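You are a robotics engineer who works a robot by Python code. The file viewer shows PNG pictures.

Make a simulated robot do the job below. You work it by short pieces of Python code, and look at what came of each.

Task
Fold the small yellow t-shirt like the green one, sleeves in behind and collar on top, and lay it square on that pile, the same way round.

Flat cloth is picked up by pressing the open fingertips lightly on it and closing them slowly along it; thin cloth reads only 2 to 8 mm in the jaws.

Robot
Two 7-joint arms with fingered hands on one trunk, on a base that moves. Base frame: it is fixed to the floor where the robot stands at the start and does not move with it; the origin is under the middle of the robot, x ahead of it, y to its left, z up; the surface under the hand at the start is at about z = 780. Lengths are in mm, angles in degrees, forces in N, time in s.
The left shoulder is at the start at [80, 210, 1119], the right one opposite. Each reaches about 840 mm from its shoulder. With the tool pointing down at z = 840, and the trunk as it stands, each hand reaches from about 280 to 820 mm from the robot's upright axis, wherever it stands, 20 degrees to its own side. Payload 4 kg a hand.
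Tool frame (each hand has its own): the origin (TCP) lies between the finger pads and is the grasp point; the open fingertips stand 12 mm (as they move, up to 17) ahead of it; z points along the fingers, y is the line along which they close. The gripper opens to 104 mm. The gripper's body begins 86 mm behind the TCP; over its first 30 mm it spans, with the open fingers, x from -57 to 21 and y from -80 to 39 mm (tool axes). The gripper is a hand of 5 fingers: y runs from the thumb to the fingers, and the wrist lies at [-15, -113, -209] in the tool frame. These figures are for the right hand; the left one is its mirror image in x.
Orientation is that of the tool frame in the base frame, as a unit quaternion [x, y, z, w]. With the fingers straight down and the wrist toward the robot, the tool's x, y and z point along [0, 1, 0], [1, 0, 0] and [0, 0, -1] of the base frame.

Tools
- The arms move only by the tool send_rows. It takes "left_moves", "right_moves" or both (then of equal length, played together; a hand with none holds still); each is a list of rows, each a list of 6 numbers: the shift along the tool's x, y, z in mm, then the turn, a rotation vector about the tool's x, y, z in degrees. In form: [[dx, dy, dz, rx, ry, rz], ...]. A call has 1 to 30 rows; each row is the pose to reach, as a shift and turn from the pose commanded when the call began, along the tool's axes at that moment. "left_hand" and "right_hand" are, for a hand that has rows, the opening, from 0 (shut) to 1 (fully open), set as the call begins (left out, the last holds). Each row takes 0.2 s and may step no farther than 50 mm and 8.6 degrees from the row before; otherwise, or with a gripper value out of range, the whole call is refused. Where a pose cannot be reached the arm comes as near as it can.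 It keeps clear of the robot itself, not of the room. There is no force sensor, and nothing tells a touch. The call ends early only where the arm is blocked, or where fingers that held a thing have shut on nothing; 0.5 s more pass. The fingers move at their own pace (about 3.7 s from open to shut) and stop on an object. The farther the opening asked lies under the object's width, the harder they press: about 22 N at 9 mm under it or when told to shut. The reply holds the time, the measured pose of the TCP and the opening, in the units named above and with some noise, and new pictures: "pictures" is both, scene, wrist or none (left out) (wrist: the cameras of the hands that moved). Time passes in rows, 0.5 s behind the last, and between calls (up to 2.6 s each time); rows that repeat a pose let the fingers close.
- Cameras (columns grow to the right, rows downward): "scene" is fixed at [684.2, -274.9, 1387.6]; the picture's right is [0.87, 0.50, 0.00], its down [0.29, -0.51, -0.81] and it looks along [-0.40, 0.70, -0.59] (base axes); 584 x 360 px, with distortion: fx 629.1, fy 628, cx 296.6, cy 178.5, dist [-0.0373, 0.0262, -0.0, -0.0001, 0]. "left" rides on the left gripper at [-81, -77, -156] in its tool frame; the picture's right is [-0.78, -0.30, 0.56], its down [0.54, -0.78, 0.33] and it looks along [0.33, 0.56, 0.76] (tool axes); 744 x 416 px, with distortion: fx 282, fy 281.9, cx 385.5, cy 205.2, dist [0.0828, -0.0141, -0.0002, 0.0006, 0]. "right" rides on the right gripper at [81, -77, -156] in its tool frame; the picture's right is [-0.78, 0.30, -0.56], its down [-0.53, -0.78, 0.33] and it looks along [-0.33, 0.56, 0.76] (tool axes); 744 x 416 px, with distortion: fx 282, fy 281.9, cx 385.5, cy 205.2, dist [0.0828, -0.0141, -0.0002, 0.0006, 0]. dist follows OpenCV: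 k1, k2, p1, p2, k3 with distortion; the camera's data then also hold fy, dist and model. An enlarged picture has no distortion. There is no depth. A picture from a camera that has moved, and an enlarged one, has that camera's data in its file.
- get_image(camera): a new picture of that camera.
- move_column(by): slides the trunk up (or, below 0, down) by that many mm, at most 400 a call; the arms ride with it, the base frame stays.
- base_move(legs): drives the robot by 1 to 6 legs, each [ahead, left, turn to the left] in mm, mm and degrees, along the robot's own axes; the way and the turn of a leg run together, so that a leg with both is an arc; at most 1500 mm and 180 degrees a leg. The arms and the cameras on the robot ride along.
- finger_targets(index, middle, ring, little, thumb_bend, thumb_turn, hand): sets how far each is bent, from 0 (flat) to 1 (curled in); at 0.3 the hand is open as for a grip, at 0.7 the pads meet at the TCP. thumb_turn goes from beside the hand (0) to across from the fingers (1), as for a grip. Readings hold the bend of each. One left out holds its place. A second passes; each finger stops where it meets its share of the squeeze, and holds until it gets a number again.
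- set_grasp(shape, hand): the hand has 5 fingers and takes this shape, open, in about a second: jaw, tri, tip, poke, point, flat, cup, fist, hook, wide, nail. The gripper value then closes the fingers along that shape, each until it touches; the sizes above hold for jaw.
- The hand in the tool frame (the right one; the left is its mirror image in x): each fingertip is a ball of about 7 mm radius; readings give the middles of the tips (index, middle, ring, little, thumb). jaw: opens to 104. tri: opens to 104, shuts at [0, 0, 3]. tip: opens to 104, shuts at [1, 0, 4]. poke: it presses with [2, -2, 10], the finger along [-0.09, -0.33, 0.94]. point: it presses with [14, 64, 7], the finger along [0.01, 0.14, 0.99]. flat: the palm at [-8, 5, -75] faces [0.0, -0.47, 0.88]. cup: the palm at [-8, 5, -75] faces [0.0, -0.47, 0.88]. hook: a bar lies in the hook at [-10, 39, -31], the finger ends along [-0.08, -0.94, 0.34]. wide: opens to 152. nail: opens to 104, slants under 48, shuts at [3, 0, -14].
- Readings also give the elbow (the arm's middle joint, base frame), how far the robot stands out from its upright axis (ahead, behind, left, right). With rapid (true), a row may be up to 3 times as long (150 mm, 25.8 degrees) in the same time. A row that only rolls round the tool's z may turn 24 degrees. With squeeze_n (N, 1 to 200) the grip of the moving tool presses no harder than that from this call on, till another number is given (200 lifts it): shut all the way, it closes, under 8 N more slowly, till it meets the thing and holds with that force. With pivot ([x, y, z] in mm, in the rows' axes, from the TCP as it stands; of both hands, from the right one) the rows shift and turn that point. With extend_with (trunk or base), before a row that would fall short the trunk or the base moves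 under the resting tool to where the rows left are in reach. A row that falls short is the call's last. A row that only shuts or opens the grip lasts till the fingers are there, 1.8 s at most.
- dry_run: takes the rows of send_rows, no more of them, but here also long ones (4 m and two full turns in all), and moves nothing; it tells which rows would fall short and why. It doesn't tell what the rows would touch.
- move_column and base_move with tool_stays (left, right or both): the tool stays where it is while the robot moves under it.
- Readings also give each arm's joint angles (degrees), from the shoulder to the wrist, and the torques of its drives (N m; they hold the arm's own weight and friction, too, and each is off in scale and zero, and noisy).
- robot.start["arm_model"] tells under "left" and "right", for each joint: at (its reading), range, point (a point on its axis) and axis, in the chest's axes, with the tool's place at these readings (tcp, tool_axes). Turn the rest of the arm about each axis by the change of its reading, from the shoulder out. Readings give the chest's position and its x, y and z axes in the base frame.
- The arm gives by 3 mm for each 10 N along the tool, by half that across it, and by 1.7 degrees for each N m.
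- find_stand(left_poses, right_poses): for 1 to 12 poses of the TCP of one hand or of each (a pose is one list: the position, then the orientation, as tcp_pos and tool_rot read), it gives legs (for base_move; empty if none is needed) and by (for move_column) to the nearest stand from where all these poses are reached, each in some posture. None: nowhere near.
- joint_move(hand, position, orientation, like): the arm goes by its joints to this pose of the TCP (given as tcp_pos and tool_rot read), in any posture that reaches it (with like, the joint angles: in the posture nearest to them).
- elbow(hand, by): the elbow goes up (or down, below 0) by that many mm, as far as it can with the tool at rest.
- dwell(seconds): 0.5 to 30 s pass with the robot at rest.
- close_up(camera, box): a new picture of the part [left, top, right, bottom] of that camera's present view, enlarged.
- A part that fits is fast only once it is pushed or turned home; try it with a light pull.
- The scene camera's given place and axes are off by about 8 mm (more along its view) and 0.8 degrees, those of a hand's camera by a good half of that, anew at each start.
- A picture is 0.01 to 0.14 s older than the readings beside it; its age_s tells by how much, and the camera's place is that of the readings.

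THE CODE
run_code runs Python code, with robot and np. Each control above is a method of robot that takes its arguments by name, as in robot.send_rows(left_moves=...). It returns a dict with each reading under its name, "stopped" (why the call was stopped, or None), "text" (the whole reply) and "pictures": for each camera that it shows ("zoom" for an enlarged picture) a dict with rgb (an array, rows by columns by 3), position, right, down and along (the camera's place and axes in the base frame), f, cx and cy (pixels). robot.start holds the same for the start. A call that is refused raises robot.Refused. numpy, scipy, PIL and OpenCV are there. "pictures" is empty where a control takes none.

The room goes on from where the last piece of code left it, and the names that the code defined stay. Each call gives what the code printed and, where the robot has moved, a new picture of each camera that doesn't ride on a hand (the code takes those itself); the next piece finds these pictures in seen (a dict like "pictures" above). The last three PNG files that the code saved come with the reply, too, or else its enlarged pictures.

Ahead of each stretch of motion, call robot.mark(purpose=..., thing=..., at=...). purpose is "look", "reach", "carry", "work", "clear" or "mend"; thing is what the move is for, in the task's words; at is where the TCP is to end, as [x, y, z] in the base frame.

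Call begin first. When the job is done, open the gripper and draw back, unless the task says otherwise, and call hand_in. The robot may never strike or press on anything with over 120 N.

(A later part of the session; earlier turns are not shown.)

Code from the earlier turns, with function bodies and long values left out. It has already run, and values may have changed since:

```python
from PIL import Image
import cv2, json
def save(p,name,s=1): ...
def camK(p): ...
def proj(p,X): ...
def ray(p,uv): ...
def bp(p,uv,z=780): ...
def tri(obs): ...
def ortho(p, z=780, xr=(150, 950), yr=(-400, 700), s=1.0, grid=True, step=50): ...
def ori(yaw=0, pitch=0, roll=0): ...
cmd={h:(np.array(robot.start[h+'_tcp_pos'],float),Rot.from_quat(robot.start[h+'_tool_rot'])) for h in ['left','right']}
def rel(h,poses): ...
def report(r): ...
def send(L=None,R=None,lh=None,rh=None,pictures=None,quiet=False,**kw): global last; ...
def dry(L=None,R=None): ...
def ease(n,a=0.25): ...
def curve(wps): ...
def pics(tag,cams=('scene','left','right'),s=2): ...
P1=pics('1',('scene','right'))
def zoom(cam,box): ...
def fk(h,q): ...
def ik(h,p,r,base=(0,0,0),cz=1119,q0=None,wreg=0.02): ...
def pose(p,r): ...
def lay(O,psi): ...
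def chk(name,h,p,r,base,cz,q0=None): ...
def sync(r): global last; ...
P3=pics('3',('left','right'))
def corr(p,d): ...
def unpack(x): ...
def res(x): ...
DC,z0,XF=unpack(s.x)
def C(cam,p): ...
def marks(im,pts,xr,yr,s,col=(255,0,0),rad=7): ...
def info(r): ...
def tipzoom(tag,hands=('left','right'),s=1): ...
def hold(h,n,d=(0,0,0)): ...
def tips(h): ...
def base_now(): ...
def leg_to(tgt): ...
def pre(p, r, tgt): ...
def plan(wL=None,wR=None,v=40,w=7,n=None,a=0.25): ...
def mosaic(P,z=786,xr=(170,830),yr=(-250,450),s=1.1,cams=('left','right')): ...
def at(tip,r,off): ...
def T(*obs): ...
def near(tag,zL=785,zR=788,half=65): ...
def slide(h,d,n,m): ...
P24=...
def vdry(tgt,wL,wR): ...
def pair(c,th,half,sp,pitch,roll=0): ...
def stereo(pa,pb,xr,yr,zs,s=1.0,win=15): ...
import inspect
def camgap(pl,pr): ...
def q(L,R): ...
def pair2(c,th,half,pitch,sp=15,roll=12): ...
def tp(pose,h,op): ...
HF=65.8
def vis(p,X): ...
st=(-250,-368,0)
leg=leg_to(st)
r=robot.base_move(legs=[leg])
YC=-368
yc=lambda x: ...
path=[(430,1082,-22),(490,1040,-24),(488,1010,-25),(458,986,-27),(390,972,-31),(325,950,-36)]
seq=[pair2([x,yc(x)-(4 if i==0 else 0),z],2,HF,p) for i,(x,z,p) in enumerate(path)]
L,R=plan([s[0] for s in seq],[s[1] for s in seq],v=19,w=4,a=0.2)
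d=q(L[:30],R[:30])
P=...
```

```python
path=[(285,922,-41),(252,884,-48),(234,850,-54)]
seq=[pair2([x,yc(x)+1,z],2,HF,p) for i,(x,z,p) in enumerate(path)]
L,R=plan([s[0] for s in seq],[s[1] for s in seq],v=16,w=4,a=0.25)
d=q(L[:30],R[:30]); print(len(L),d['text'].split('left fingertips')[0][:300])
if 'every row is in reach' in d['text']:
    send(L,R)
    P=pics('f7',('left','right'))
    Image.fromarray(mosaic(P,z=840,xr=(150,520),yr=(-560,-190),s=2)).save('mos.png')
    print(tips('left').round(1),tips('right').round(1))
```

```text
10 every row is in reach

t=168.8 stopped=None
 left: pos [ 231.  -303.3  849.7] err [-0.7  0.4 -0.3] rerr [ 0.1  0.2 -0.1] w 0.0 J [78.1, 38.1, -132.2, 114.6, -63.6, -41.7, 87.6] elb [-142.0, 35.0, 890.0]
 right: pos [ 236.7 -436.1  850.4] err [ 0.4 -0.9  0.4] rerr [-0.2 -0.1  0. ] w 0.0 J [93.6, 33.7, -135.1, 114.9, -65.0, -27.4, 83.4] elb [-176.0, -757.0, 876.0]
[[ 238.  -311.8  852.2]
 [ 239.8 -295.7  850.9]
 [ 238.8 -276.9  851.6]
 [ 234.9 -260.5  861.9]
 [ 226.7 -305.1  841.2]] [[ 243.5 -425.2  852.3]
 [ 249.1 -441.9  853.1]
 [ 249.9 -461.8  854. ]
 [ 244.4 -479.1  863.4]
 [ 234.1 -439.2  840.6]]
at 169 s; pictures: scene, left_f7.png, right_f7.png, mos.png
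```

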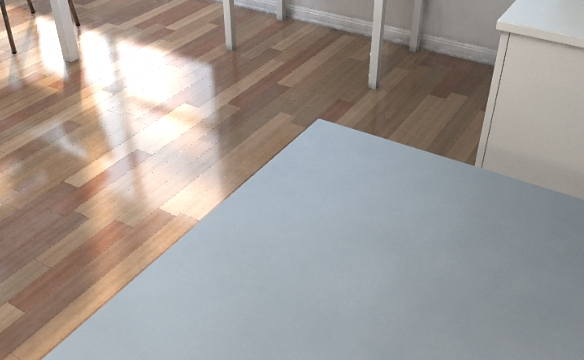

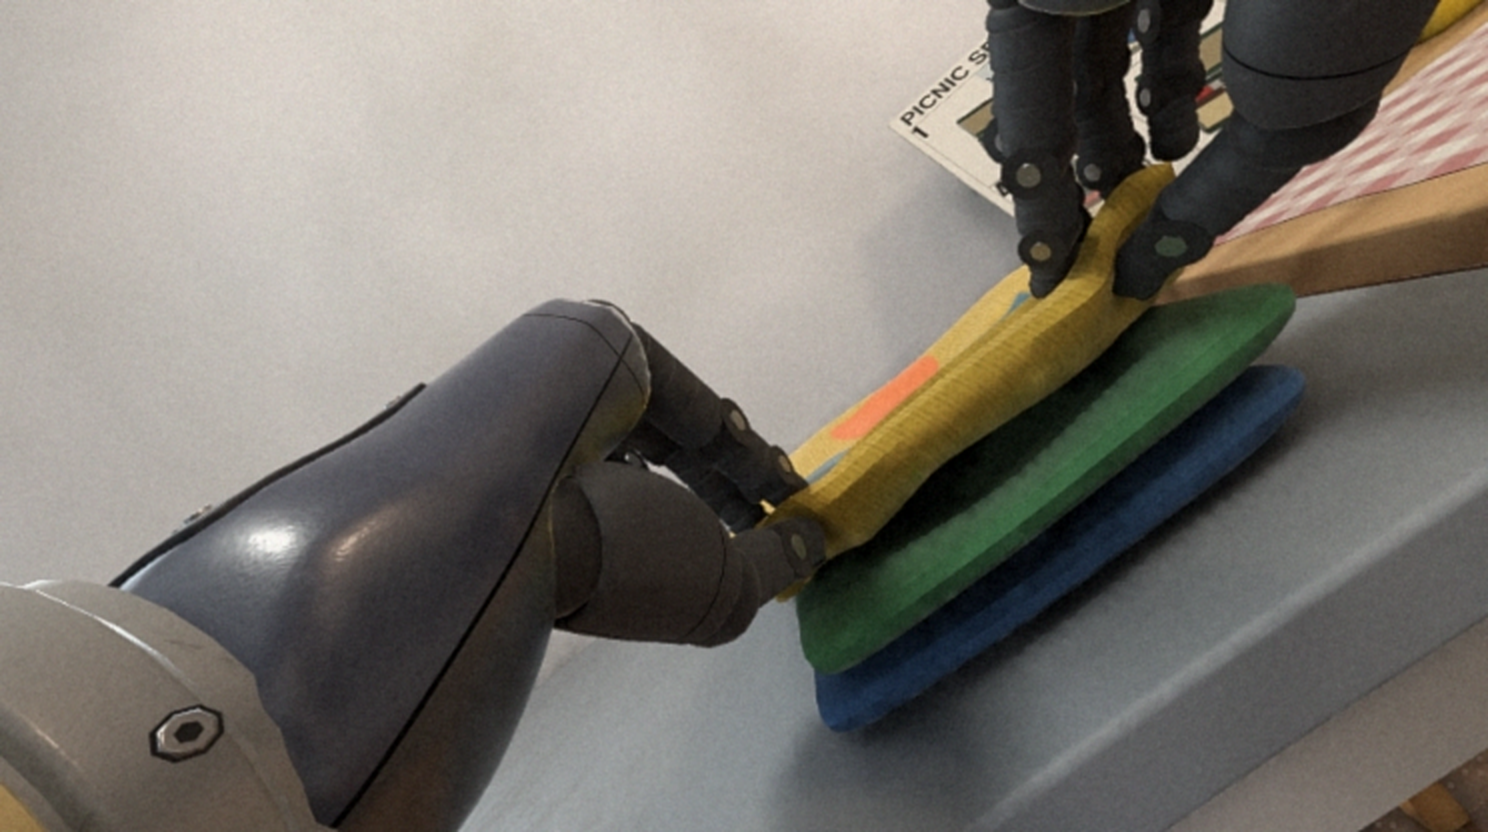

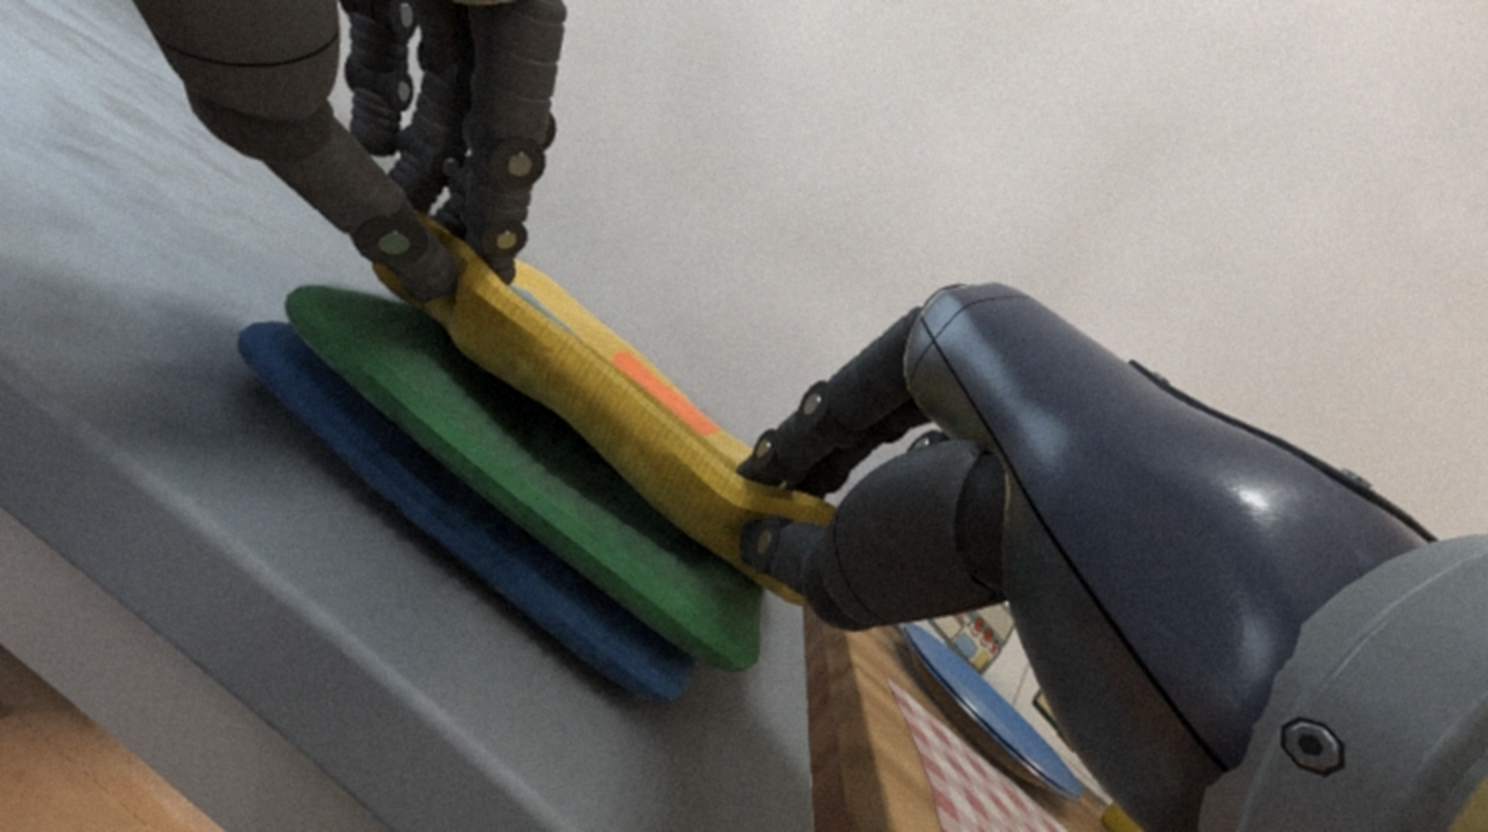

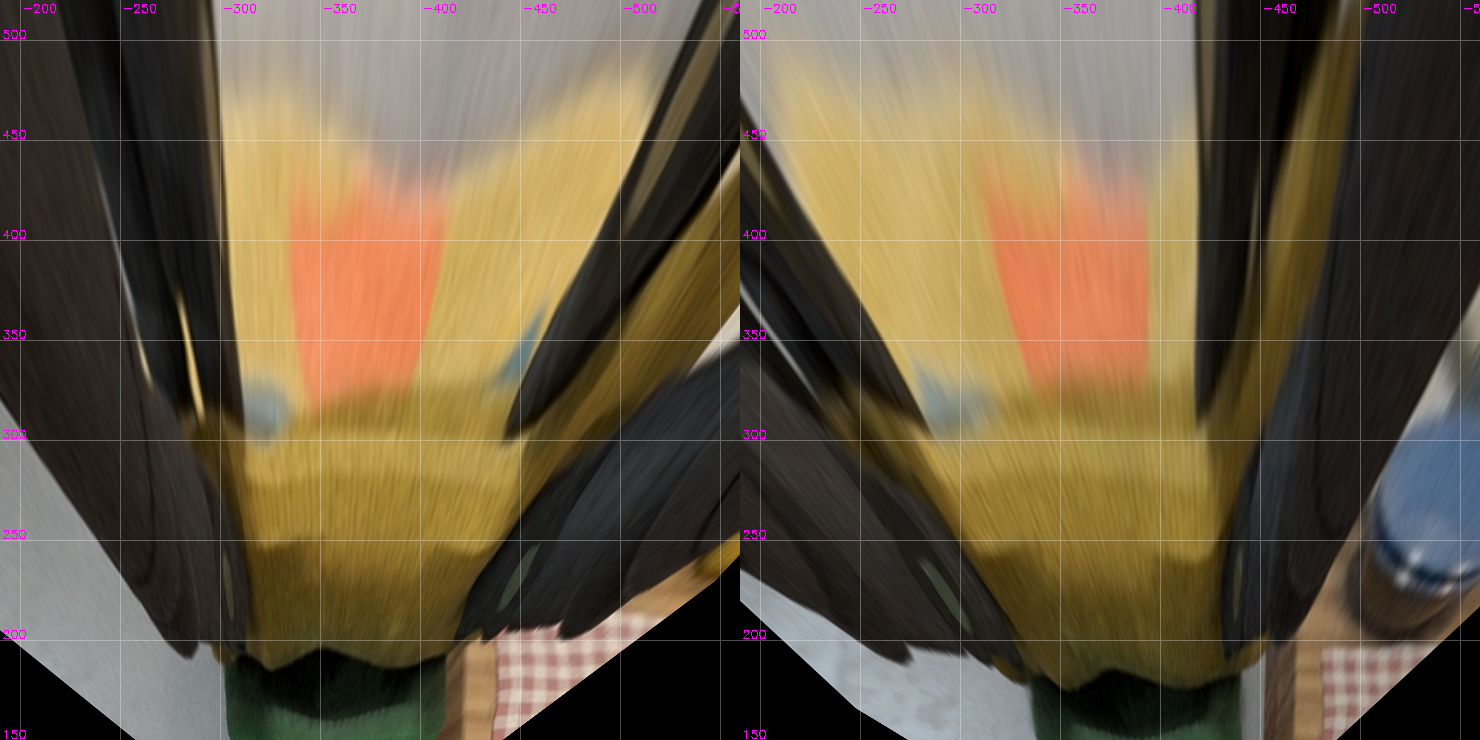

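```python
P7f=P
def front(p,x,yr=(-490,-250),zr=(770,890),s=4,step=10):
    ys=np.arange(yr[1],yr[0],-1/s); zs=np.arange(zr[1],zr[0],-1/s)
    Zg,Yg=np.meshgrid(zs,ys,indexing='ij')
    uv=proj(p,np.stack([np.full_like(Zg,x),Yg,Zg],-1)).astype(np.float32)
    im=cv2.remap(p['rgb'].astype(np.uint8),uv[...,0],uv[...,1],cv2.INTER_CUBIC)
    im=np.clip(255*(im/255.)**0.7,0,255).astype(np.uint8); ov=im.copy()
    for z in range(zr[0],zr[1]+1,step): cv2.line(ov,(0,int((zr[1]-z)*s)),(im.shape[1],int((zr[1]-z)*s)),(255,255,255),1)
    for y in range(yr[0],yr[1]+1,step): cv2.line(ov,(int((yr[1]-y)*s),0),(int((yr[1]-y)*s),im.shape[0]),(255,255,255),1)
    im=cv2.addWeighted(ov,0.2,im,0.8,0)
    for z in range(zr[0],zr[1]+1,20): cv2.putText(im,str(z),(2,int((zr[1]-z)*s)-2),0,0.4,(255,0,255),1)
    for y in range(yr[0],yr[1]+1,20): cv2.putText(im,str(y),(int((yr[1]-y)*s)+2,12),0,0.4,(255,0,255),1)
    return im
Image.fromarray(np.vstack([front(C(h,P[h]),214) for h in ('left','right')])).save('fr.png')
def stereo_x(pa,pb,xs,yr,zr,s=2,win=14):
    ys=np.arange(yr[1],yr[0],-1/s); zs=np.arange(zr[1],zr[0],-1/s); Zg,Yg=np.meshgrid(zs,ys,indexing='ij'); sc=[]
    for x in xs:
        gg=[]
        for p in (pa,pb):
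            uv=proj(p,np.stack([np.full_like(Zg,x),Yg,Zg],-1)).astype(np.float32)
            im=np.log(cv2.remap(p['rgb'].astype(np.uint8),uv[...,0],uv[...,1],cv2.INTER_CUBIC).astype(np.float32).mean(2)+5)
            im=cv2.GaussianBlur(im,(0,0),(1.0))-cv2.GaussianBlur(im,(0,0),4,sigmaY=0.5); gg.append(im)
        f=lambda a: cv2.GaussianBlur(a,(0,0),win,sigmaY=3)
        sc.append(f(gg[0]*gg[1])/np.sqrt(f(gg[0]**2)*f(gg[1]**2)+1e-9))
    sc=np.array(sc); return np.array(xs)[sc.argmax(0)],sc.max(0),ys,zs
zl=zoom('left',[380,80,680,380]); zr=zoom('right',[110,80,430,370])
X,Sc,ys,zs=stereo_x(C('left',zl),C('right',zr),np.arange(190,270,1.0),(-440,-300),(790,865))
for i in range(0,len(zs),6): print(int(zs[i]),[f"{X[i,j]:.0f}({Sc[i,j]:.1f})" for j in range(30,len(ys)-20,35)])
```

```text
865 ['229(0.4)', '229(0.7)', '253(0.2)', '192(0.3)', '240(0.2)', '236(0.8)', '235(0.5)']
862 ['205(0.4)', '230(0.7)', '254(0.1)', '265(0.1)', '268(0.1)', '236(0.8)', '235(0.5)']
859 ['205(0.7)', '231(0.6)', '262(0.1)', '262(0.3)', '239(0.1)', '237(0.4)', '237(0.2)']
856 ['205(0.5)', '237(0.5)', '266(0.2)', '251(0.2)', '256(0.1)', '247(0.5)', '247(0.3)']
853 ['241(0.5)', '240(0.8)', '263(0.3)', '262(0.1)', '206(0.1)', '248(0.7)', '249(0.6)']
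850 ['241(0.6)', '241(0.6)', '266(0.4)', '203(0.3)', '191(0.3)', '248(0.6)', '249(0.6)']
847 ['220(0.7)', '255(0.2)', '265(0.5)', '212(0.5)', '208(0.3)', '225(0.2)', '193(0.4)']
844 ['221(0.6)', '250(0.4)', '243(0.4)', '223(0.6)', '218(0.3)', '253(0.2)', '231(0.4)']
841 ['222(0.6)', '249(0.5)', '268(0.5)', '269(0.5)', '243(0.4)', '223(0.3)', '234(0.5)']
838 ['224(0.5)', '247(0.4)', '241(0.4)', '242(0.5)', '258(0.5)', '268(0.4)', '235(0.6)']
835 ['228(0.4)', '224(0.4)', '256(0.3)', '265(0.4)', '258(0.5)', '250(0.4)', '236(0.6)']
832 ['229(0.5)', '226(0.2)', '264(0.4)', '265(0.3)', '266(0.4)', '258(0.4)', '259(0.3)']
829 ['226(0.3)', '265(0.2)', '265(0.4)', '266(0.3)', '266(0.2)', '267(0.3)', '260(0.3)']
826 ['223(0.3)', '266(0.3)', '266(0.3)', '266(0.2)', '268(0.2)', '268(0.3)', '262(0.2)']
823 ['209(0.4)', '268(0.2)', '231(0.2)', '198(0.2)', '225(0.2)', '211(0.2)', '225(0.2)']
820 ['240(0.3)', '262(0.4)', '245(0.2)', '197(0.2)', '246(0.2)', '226(0.3)', '267(0.2)']
817 ['213(0.4)', '265(0.6)', '235(0.3)', '231(0.3)', '237(0.2)', '216(0.3)', '243(0.3)']
814 ['218(0.3)', '265(0.3)', '223(0.1)', '257(0.2)', '238(0.2)', '246(0.3)', '245(0.4)']
811 ['233(0.2)', '261(0.2)', '255(0.3)', '259(0.2)', '258(0.2)', '257(0.4)', '245(0.2)']
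808 ['248(0.2)', '260(0.3)', '261(0.3)', '190(0.2)', '249(0.3)', '252(0.3)', '257(0.3)']
805 ['269(0.2)', '260(0.2)', '262(0.3)', '261(0.3)', '250(0.3)', '254(0.3)', '256(0.1)']
802 ['240(0.2)', '262(0.2)', '245(0.2)', '217(0.3)', '261(0.3)', '249(0.3)', '257(0.3)']
799 ['259(0.1)', '263(0.2)', '259(0.3)', '269(0.2)', '251(0.4)', '250(0.5)', '249(0.3)']
796 ['260(0.3)', '196(0.2)', '260(0.3)', '269(0.4)', '247(0.5)', '248(0.6)', '249(0.6)']
793 ['260(0.3)', '239(0.4)', '239(0.4)', '252(0.7)', '253(0.9)', '254(0.9)', '255(0.8)']
at 169 s; pictures: fr.png
```

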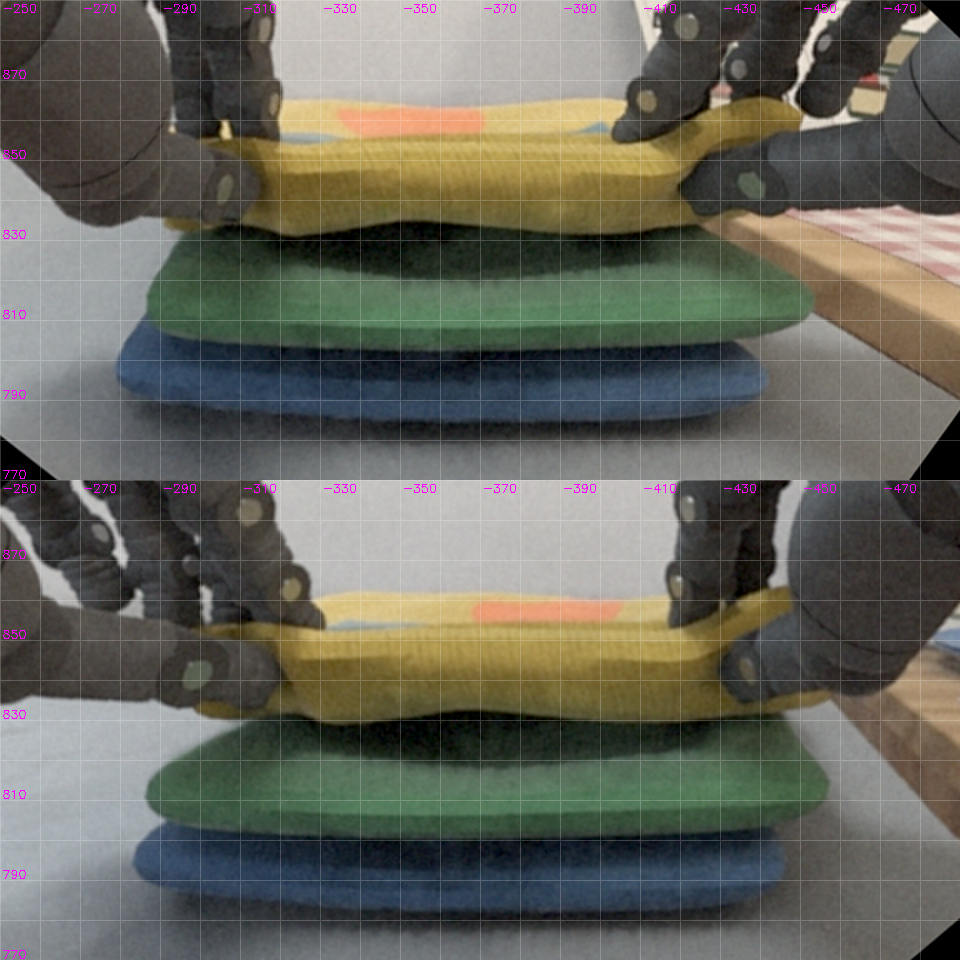

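```python
Image.fromarray(np.vstack([ortho(C(h,P24[h]),786,(330,700),(-220,400),1.6) for h in ('left','right')])).save('o3.png')
zl=zoom('left',[370,70,620,320]); zr=zoom('right',[170,70,440,320])
Image.fromarray(np.hstack([zl['rgb'][:,150:-150],zr['rgb'][:,130:-130]])).resize((1400,int(1400*416/(444+484)))).save('z1.png')
print('print L edge',T(('left',P['left'],(833,435)),('right',P['right'],(615,355))))
print('print R edge',T(('left',P['left'],(938,360)),('right',P['right'],(719,431))))
```

```text
print L edge (array([ 326.7, -335.3,  846. ]), [1.9, 1.9])
print R edge (array([ 330.3, -398.3,  845.5]), [1.9, 1.9])
at 169 s; pictures: o3.png, z1.png
```

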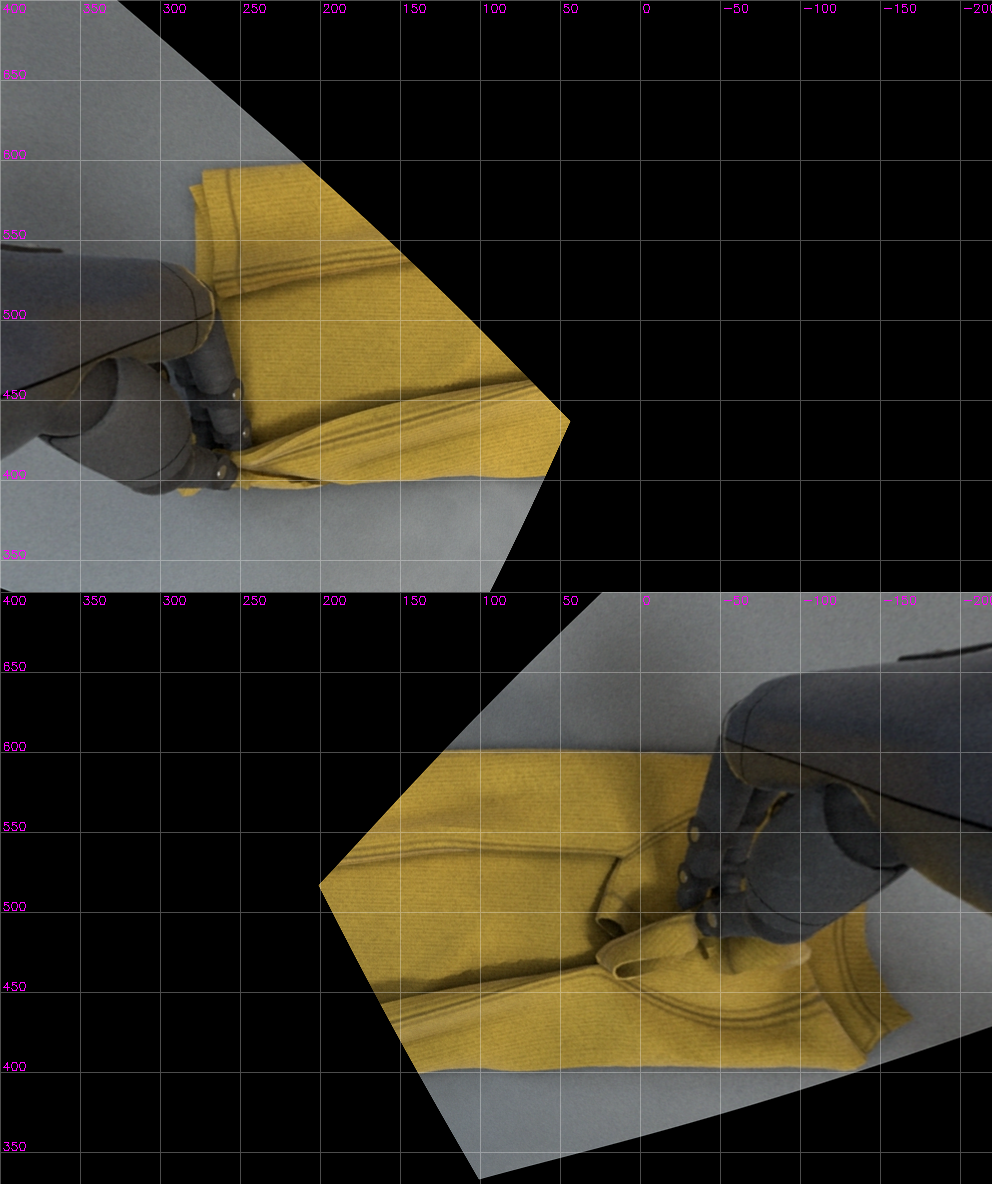

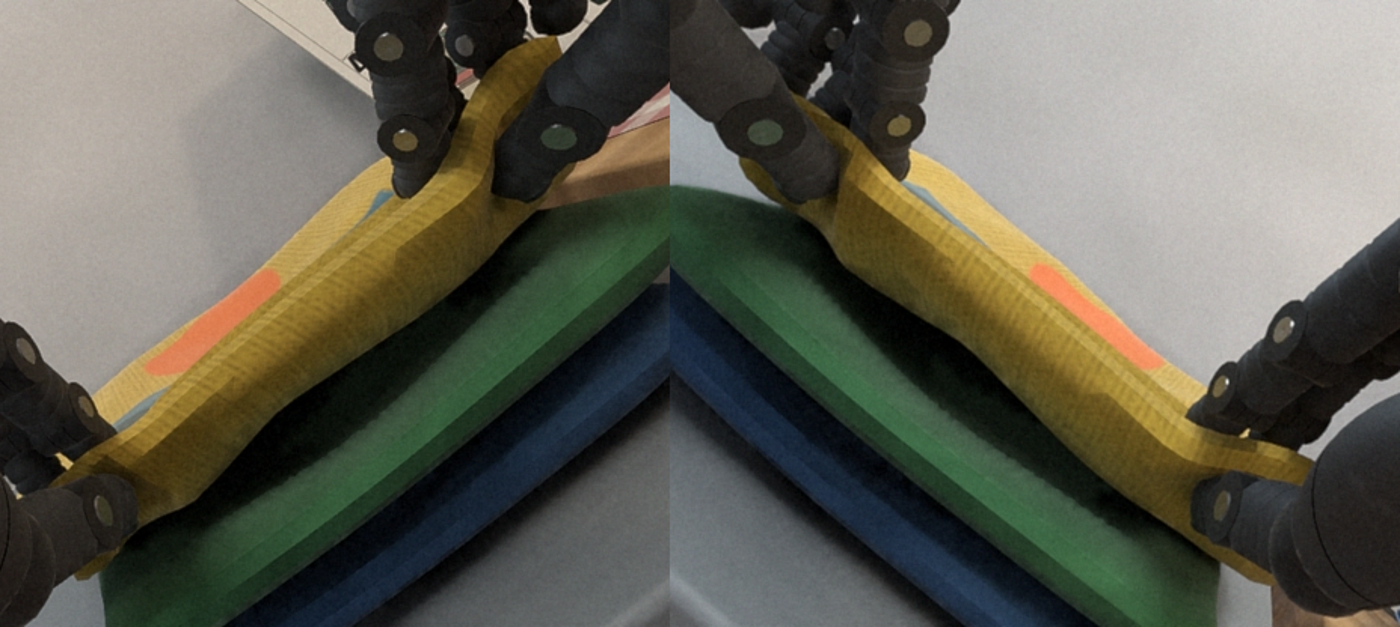

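```python
ims=[]
for Pn,c in [(P1,'scene'),(P3,'left'),(P3,'right')]:
    try: ims.append(ortho(C(c,Pn[c]) if c in DC else Pn[c],785,(250,800),(-100,500),1.2))
    except Exception as e: print(e)
Image.fromarray(np.hstack(ims)).save('o3.png')
```

```text
at 169 s; pictures: none, as the robot has not moved
```

View /workdir/runs/start0/o3.png

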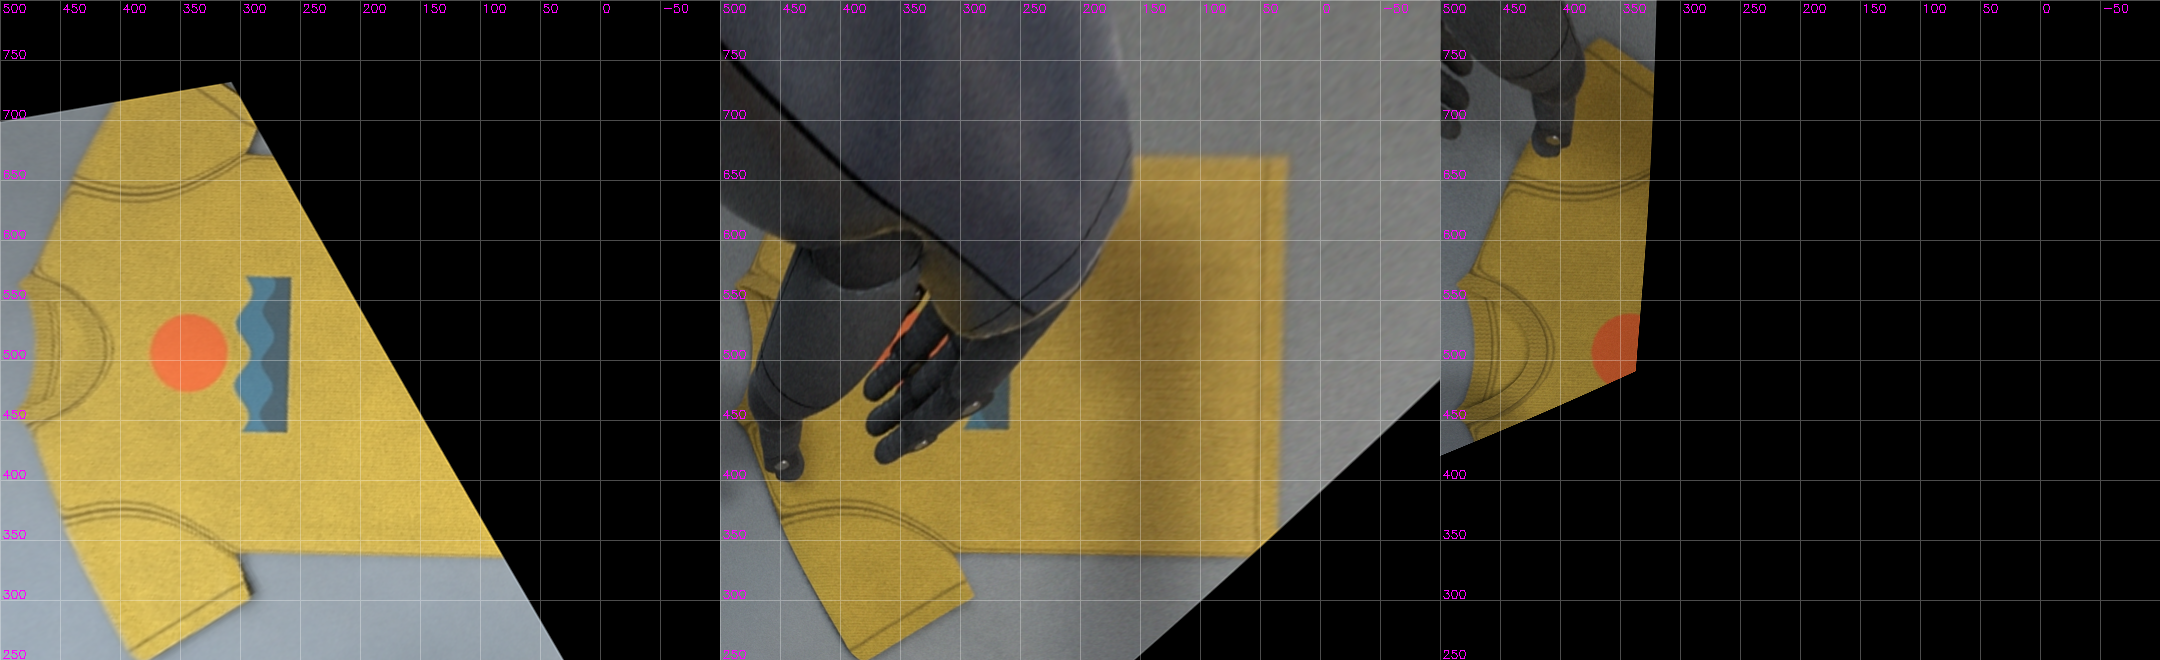

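```python
robot.mark(purpose='clear',thing='folded yellow t-shirt',at=[238,-369,905])
def by_thumb(x,z,pitch,op,y=None,half=HF,th=2):
    # pair pose whose thumbs' mean lies at x,z
    pp=pair2([0,0,0],th,half,pitch)
    t=np.mean([p+r.apply([0,-8-52*op,3]) for p,r in pp],0)
    c=np.array([x-t[0],0,z-t[2]]); c[1]=(yc(c[0])+1) if y is None else y
    return pair2(c,th,half,pitch)
rows=[(229,839,-54),(226,837,-54),(219,836,-54),(210,836,-53),(201,838,-51),(196,844,-47),(195,854,-41),(196,866,-34),(198,878,-27),(201,888,-20),(204,896,-13),(206,901,-8),(207,903,-6)]
seq=[by_thumb(x,z,p,min(0.47,(i+1.7)*0.2/3.7)) for i,(x,z,p) in enumerate(rows)]
L=[s[0] for s in seq]; R=[s[1] for s in seq]
print([np.round((a[0]+b[0])/2).tolist() for a,b in seq])
d=q(L,R); print(len(L),d['text'].split('left fingertips')[0][:300])
if 'every row is in reach' in d['text']:
    send(L,R,0.47,0.47)
    P=pics('f8',('left','right'))
    Image.fromarray(mosaic(P,z=840,xr=(150,520),yr=(-560,-190),s=2)).save('mos.png')
    print(tips('left').round(1),tips('right').round(1))
```

```text
[[234.0, -369.0, 851.0], [233.0, -369.0, 851.0], [227.0, -370.0, 852.0], [220.0, -370.0, 854.0], [213.0, -370.0, 858.0], [212.0, -370.0, 865.0], [215.0, -370.0, 875.0], [220.0, -370.0, 886.0], [225.0, -370.0, 895.0], [230.0, -370.0, 902.0], [234.0, -369.0, 906.0], [237.0, -369.0, 908.0], [238.0, -369.0, 909.0]]
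13 every row is in reach

t=173.4 stopped=None
 left: pos [ 235.3 -304.2  908.8] err [-0.4 -0.7 -0.4] rerr [ 0.2  0.1 -0.2] w 49.4 J [40.8, 61.1, -74.5, 115.5, 41.7, -79.4, 50.8] elb [17.0, 28.0, 969.0]
 right: pos [ 239.8 -436.9  909.4] err [-0.5 -1.8  0.2] rerr [-0.2  0.1  0.1] w 49.6 J [47.3, 69.8, -81.1, 115.8, 48.7, -70.8, 52.6] elb [26.0, -795.0, 1012.0]
[[ 264.4 -318.7  909.1]
 [ 268.2 -302.2  905.7]
 [ 273.2 -285.   907.1]
 [ 278.1 -269.2  915.9]
 [ 203.3 -297.   902.2]] [[ 267.4 -421.8  909.6]
 [ 273.2 -437.4  907.4]
 [ 278.9 -453.   907.9]
 [ 285.1 -469.4  916.8]
 [ 208.7 -446.2  903.5]]
at 173 s; pictures: scene, left_f8.png, right_f8.png, mos.png
```

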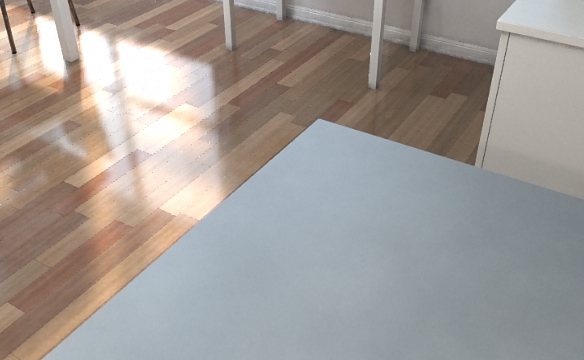

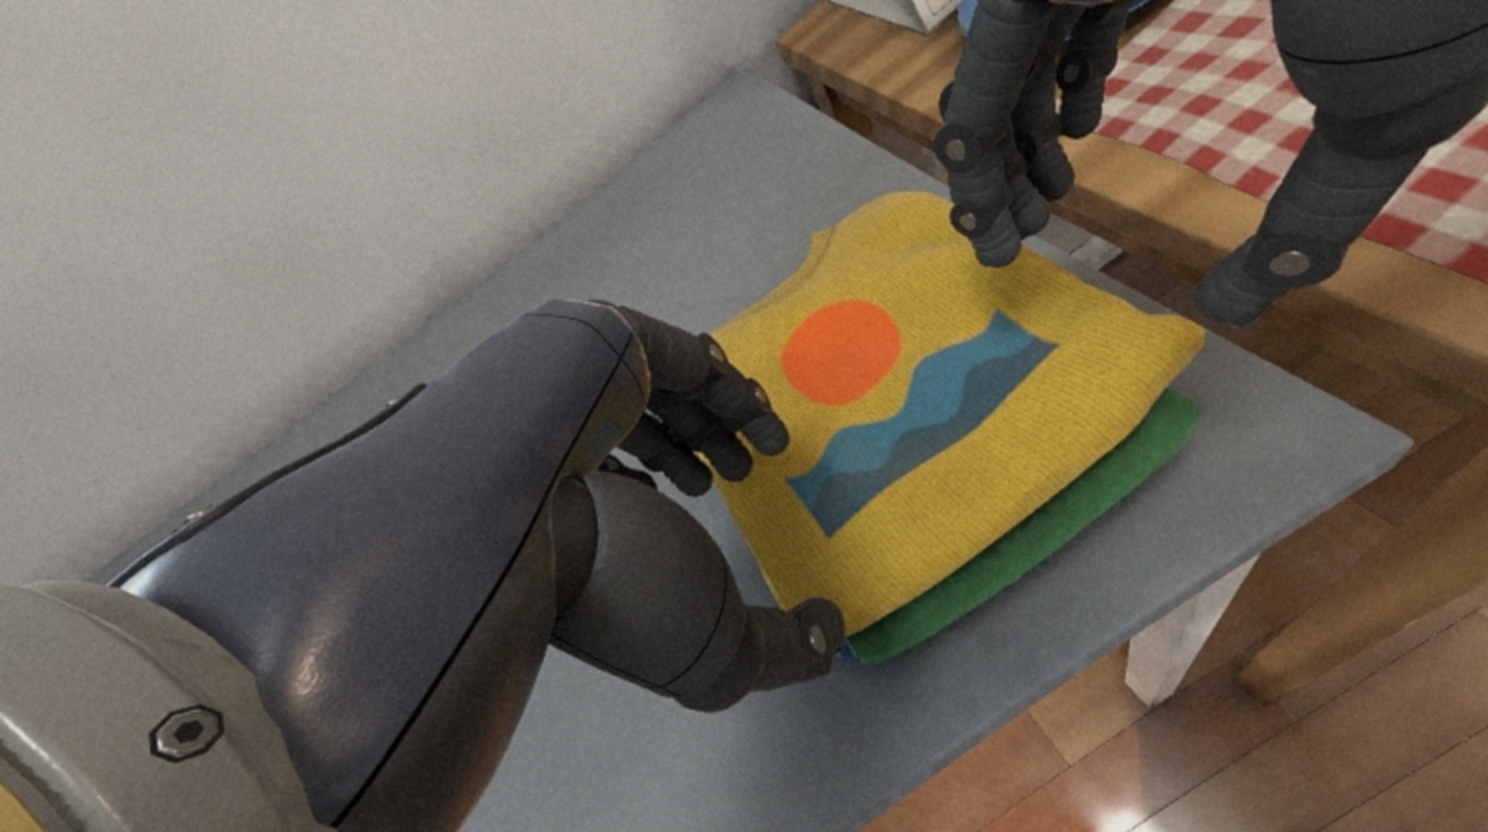

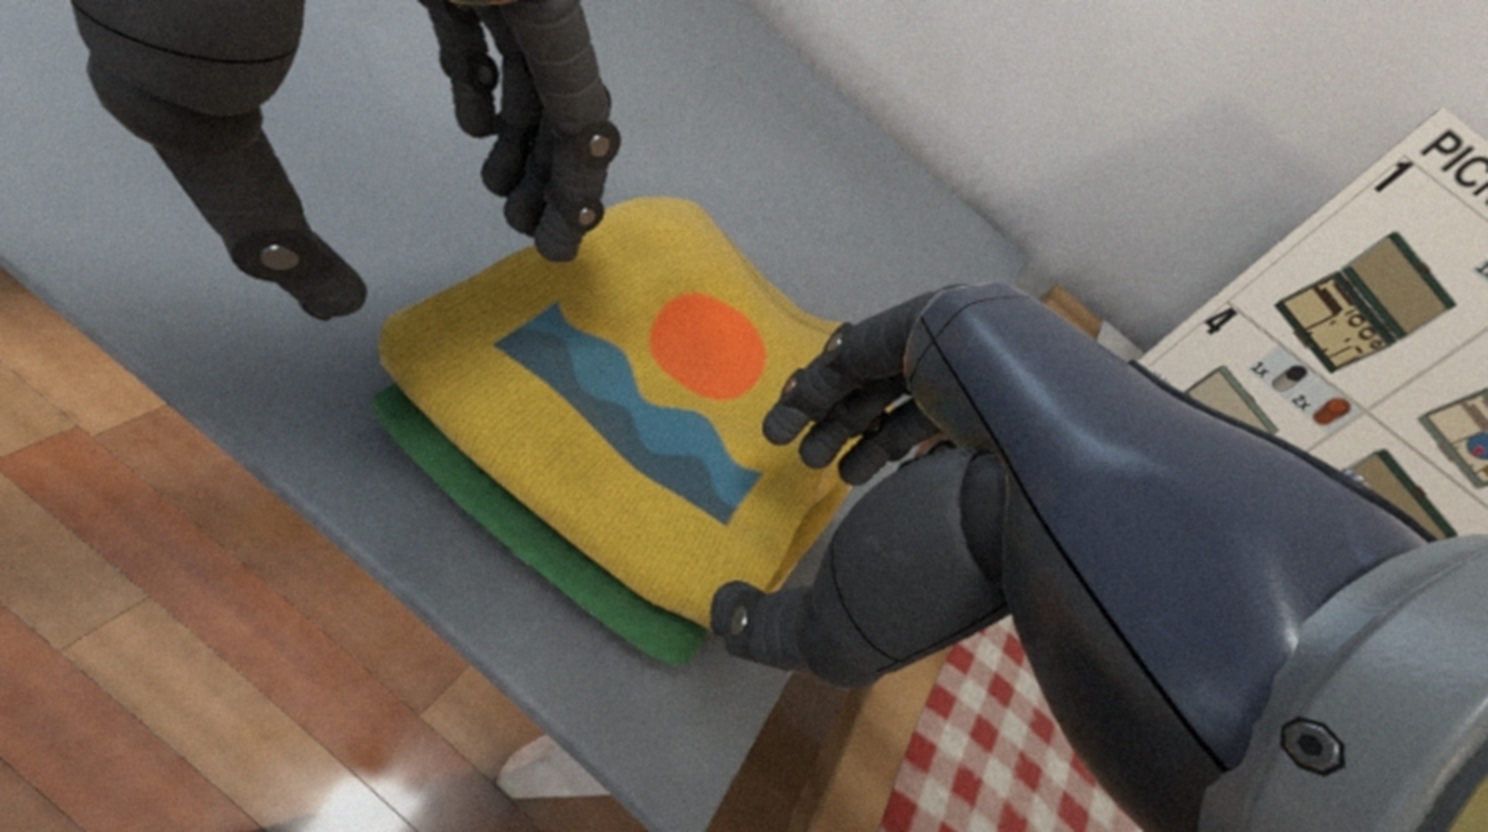

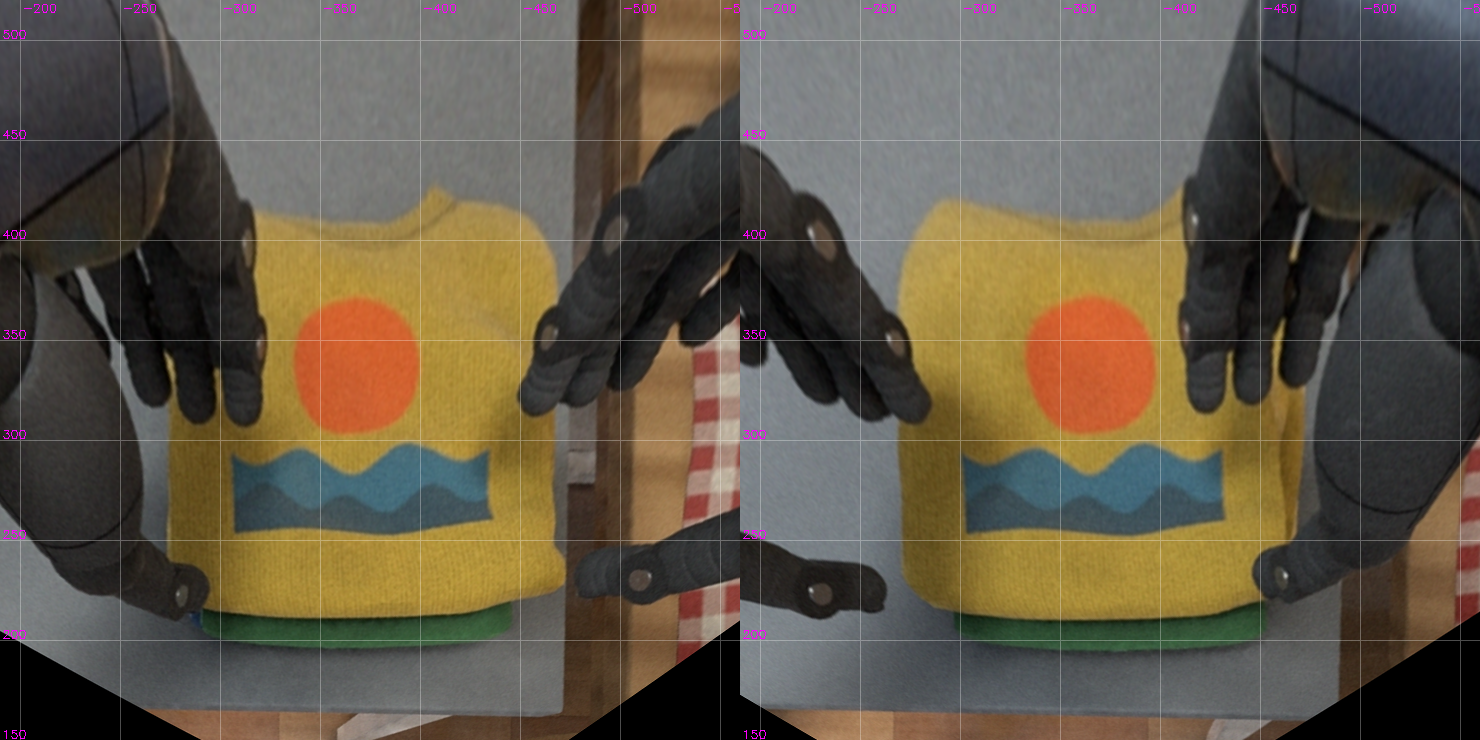

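```python
P8f=P
zl=zoom('left',[330,80,630,340]); zr=zoom('right',[170,80,470,340])
Image.fromarray(np.hstack([zl['rgb'][:,120:-120],zr['rgb'][:,120:-120]])).resize((1512,624),Image.LANCZOS).save('z1.png')
Zh,Sc=stereo(C('left',zl),C('right',zr),(200,420),(-480,-260),np.arange(810,865,1.0),s=2,win=22)
for x in range(400,205,-15):
    print(x,[f"{Zh[int((420-x)*2),int((-260-y)*2)]:.0f}({Sc[int((420-x)*2),int((-260-y)*2)]:.1f})" for y in range(-285,-470,-20)])
print(T(('left',P['left'],(830,537)),('right',P['right'],(495,344))),T(('left',P['left'],(1058,345)),('right',P['right'],(727,523))))
Image.fromarray(np.hstack([ortho(C(h,z),835,(180,330),(-490,-250),3.2,step=10) for h,z in (('left',zl),('right',zr))])).save('mos.png')
```

```text
400 ['836(0.2)', '839(0.2)', '843(0.2)', '829(0.3)', '826(0.3)', '844(0.4)', '841(0.3)', '861(0.1)', '846(0.1)', '862(0.5)']
385 ['812(0.2)', '827(0.2)', '832(0.2)', '837(0.3)', '834(0.3)', '852(0.5)', '810(0.2)', '843(0.3)', '827(0.1)', '853(0.4)']
370 ['812(0.2)', '835(0.1)', '818(0.4)', '851(0.4)', '849(0.6)', '847(0.3)', '810(0.2)', '841(0.1)', '836(0.2)', '827(0.6)']
355 ['864(0.1)', '861(0.0)', '835(0.3)', '851(0.5)', '854(0.4)', '847(0.6)', '811(0.2)', '846(0.1)', '830(0.1)', '828(0.7)']
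340 ['852(0.2)', '813(0.2)', '831(0.2)', '852(0.4)', '864(0.3)', '827(0.2)', '856(0.1)', '817(0.0)', '849(0.2)', '856(0.4)']
325 ['814(0.2)', '838(0.2)', '841(0.2)', '844(0.2)', '819(0.3)', '856(0.2)', '820(0.3)', '855(0.1)', '815(0.2)', '855(0.1)']
310 ['845(0.1)', '843(0.2)', '853(0.1)', '843(0.5)', '836(0.5)', '842(0.6)', '843(0.3)', '827(0.3)', '823(0.4)', '828(0.2)']
295 ['830(0.3)', '816(0.1)', '845(0.3)', '841(0.9)', '843(0.7)', '844(0.9)', '846(0.7)', '849(0.5)', '846(0.3)', '864(0.3)']
280 ['854(0.7)', '852(0.9)', '852(0.9)', '843(0.5)', '842(0.9)', '845(0.6)', '849(0.8)', '848(0.9)', '853(0.5)', '864(0.3)']
265 ['853(0.7)', '851(0.9)', '834(0.7)', '827(0.8)', '839(0.8)', '839(0.9)', '836(0.8)', '846(0.9)', '850(0.6)', '851(0.6)']
250 ['852(0.6)', '850(0.9)', '850(1.0)', '850(0.9)', '851(1.0)', '841(0.9)', '844(0.9)', '850(0.9)', '853(0.5)', '852(0.7)']
235 ['828(0.2)', '849(0.6)', '849(0.7)', '863(0.7)', '864(0.9)', '843(0.7)', '811(0.7)', '813(0.6)', '821(0.3)', '844(0.1)']
220 ['824(0.3)', '844(0.8)', '846(0.8)', '810(0.8)', '810(0.9)', '810(0.9)', '810(1.0)', '817(0.9)', '831(0.9)', '861(0.3)']
(array([ 247.7, -309.3,  851.8]), [0.1, 0.1]) (array([ 255.1, -431.1,  850.8]), [0.3, 0.3])
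at 173 s; pictures: z1.png, mos.png
```

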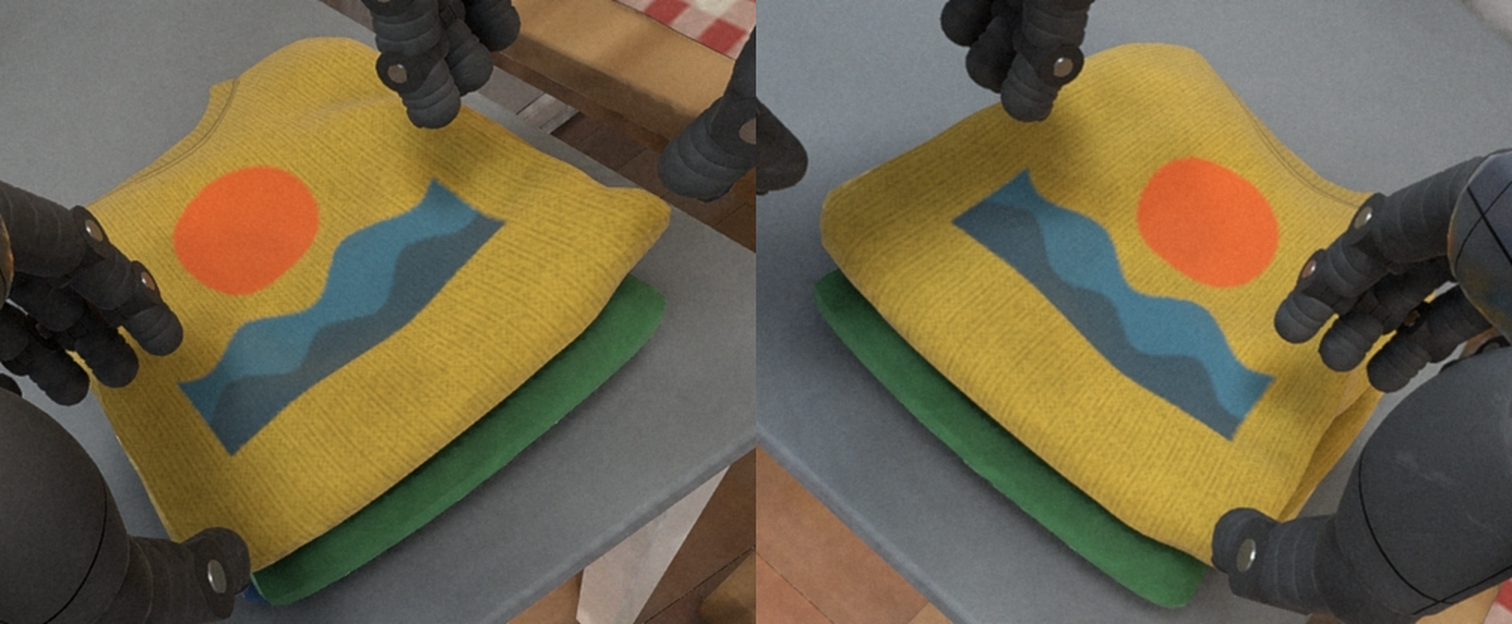

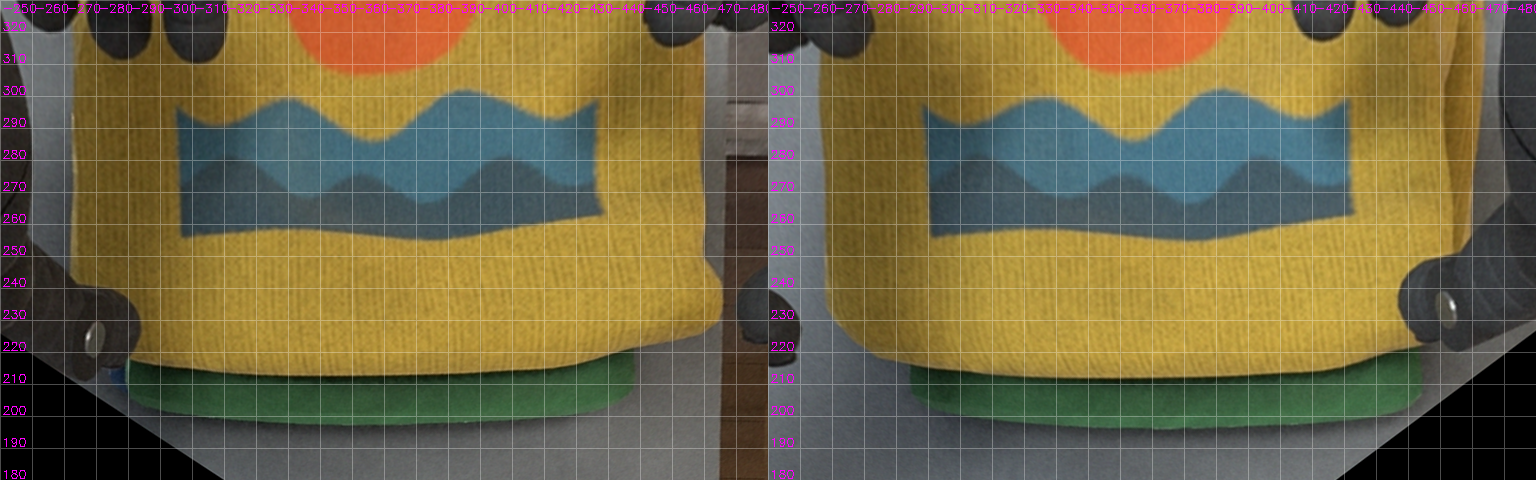

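```python
robot.mark(purpose='mend',thing='yellow t-shirt: move the crease toward the collar',at=[241,-371,842])
g=pair2([240.5,-371,842],2.7,61.5,-5)
print(tp(g[0],'left',.52).round(1)); print(tp(g[1],'right',.52).round(1))
g1=pair2([239.5,-371,870],2.7,62,-5)
L,R=plan([g1[0],g[0]],[g1[1],g[1]],v=15,w=5)
d=q(L,R); print(len(L),d['text'].split('left fingertips')[0][:300])
if 'every row is in reach' in d['text']:
    send(L,R,0.52,0.52)
    P=pics('f9',('left','right'))
    print(tips('left').round(1),tips('right').round(1))
```

```text
[[ 269.5 -323.4  842.1]
 [ 273.4 -307.1  838.9]
 [ 277.8 -291.2  840. ]
 [ 281.5 -274.2  848.4]
 [ 203.6 -302.7  836.1]]
[[ 273.9 -415.7  842.1]
 [ 279.2 -431.5  838.9]
 [ 285.1 -446.9  840. ]
 [ 290.4 -463.5  848.4]
 [ 210.2 -442.5  836.1]]
6 every row is in reach

t=175.2 stopped=None
 left: pos [ 237.7 -309.7  842.1] err [ 0.1 -0.1  0.1] rerr [-0.1 -0.6 -0. ] w 53.4 J [44.2, 52.4, -84.5, 112.1, 31.2, -71.0, 50.4] elb [-12.0, 23.0, 934.0]
 right: pos [ 243.4 -433.5  842.5] err [ 0.  -1.1  0.5] rerr [ 0.  -0.4 -0.2] w 53.8 J [49.7, 61.6, -90.7, 111.8, 39.5, -62.7, 50.6] elb [6.0, -791.0, 976.0]
[[ 270.  -323.3  842.9]
 [ 272.9 -307.7  839. ]
 [ 275.9 -291.3  840.5]
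 [ 282.3 -273.9  849.1]
 [ 203.4 -302.2  835.4]] [[ 273.7 -416.3  842.4]
 [ 279.8 -432.6  840. ]
 [ 284.7 -449.7  841.1]
 [ 290.5 -464.7  849.6]
 [ 210.3 -443.6  836.4]]
at 175 s; pictures: scene, left_f9.png, right_f9.png
```

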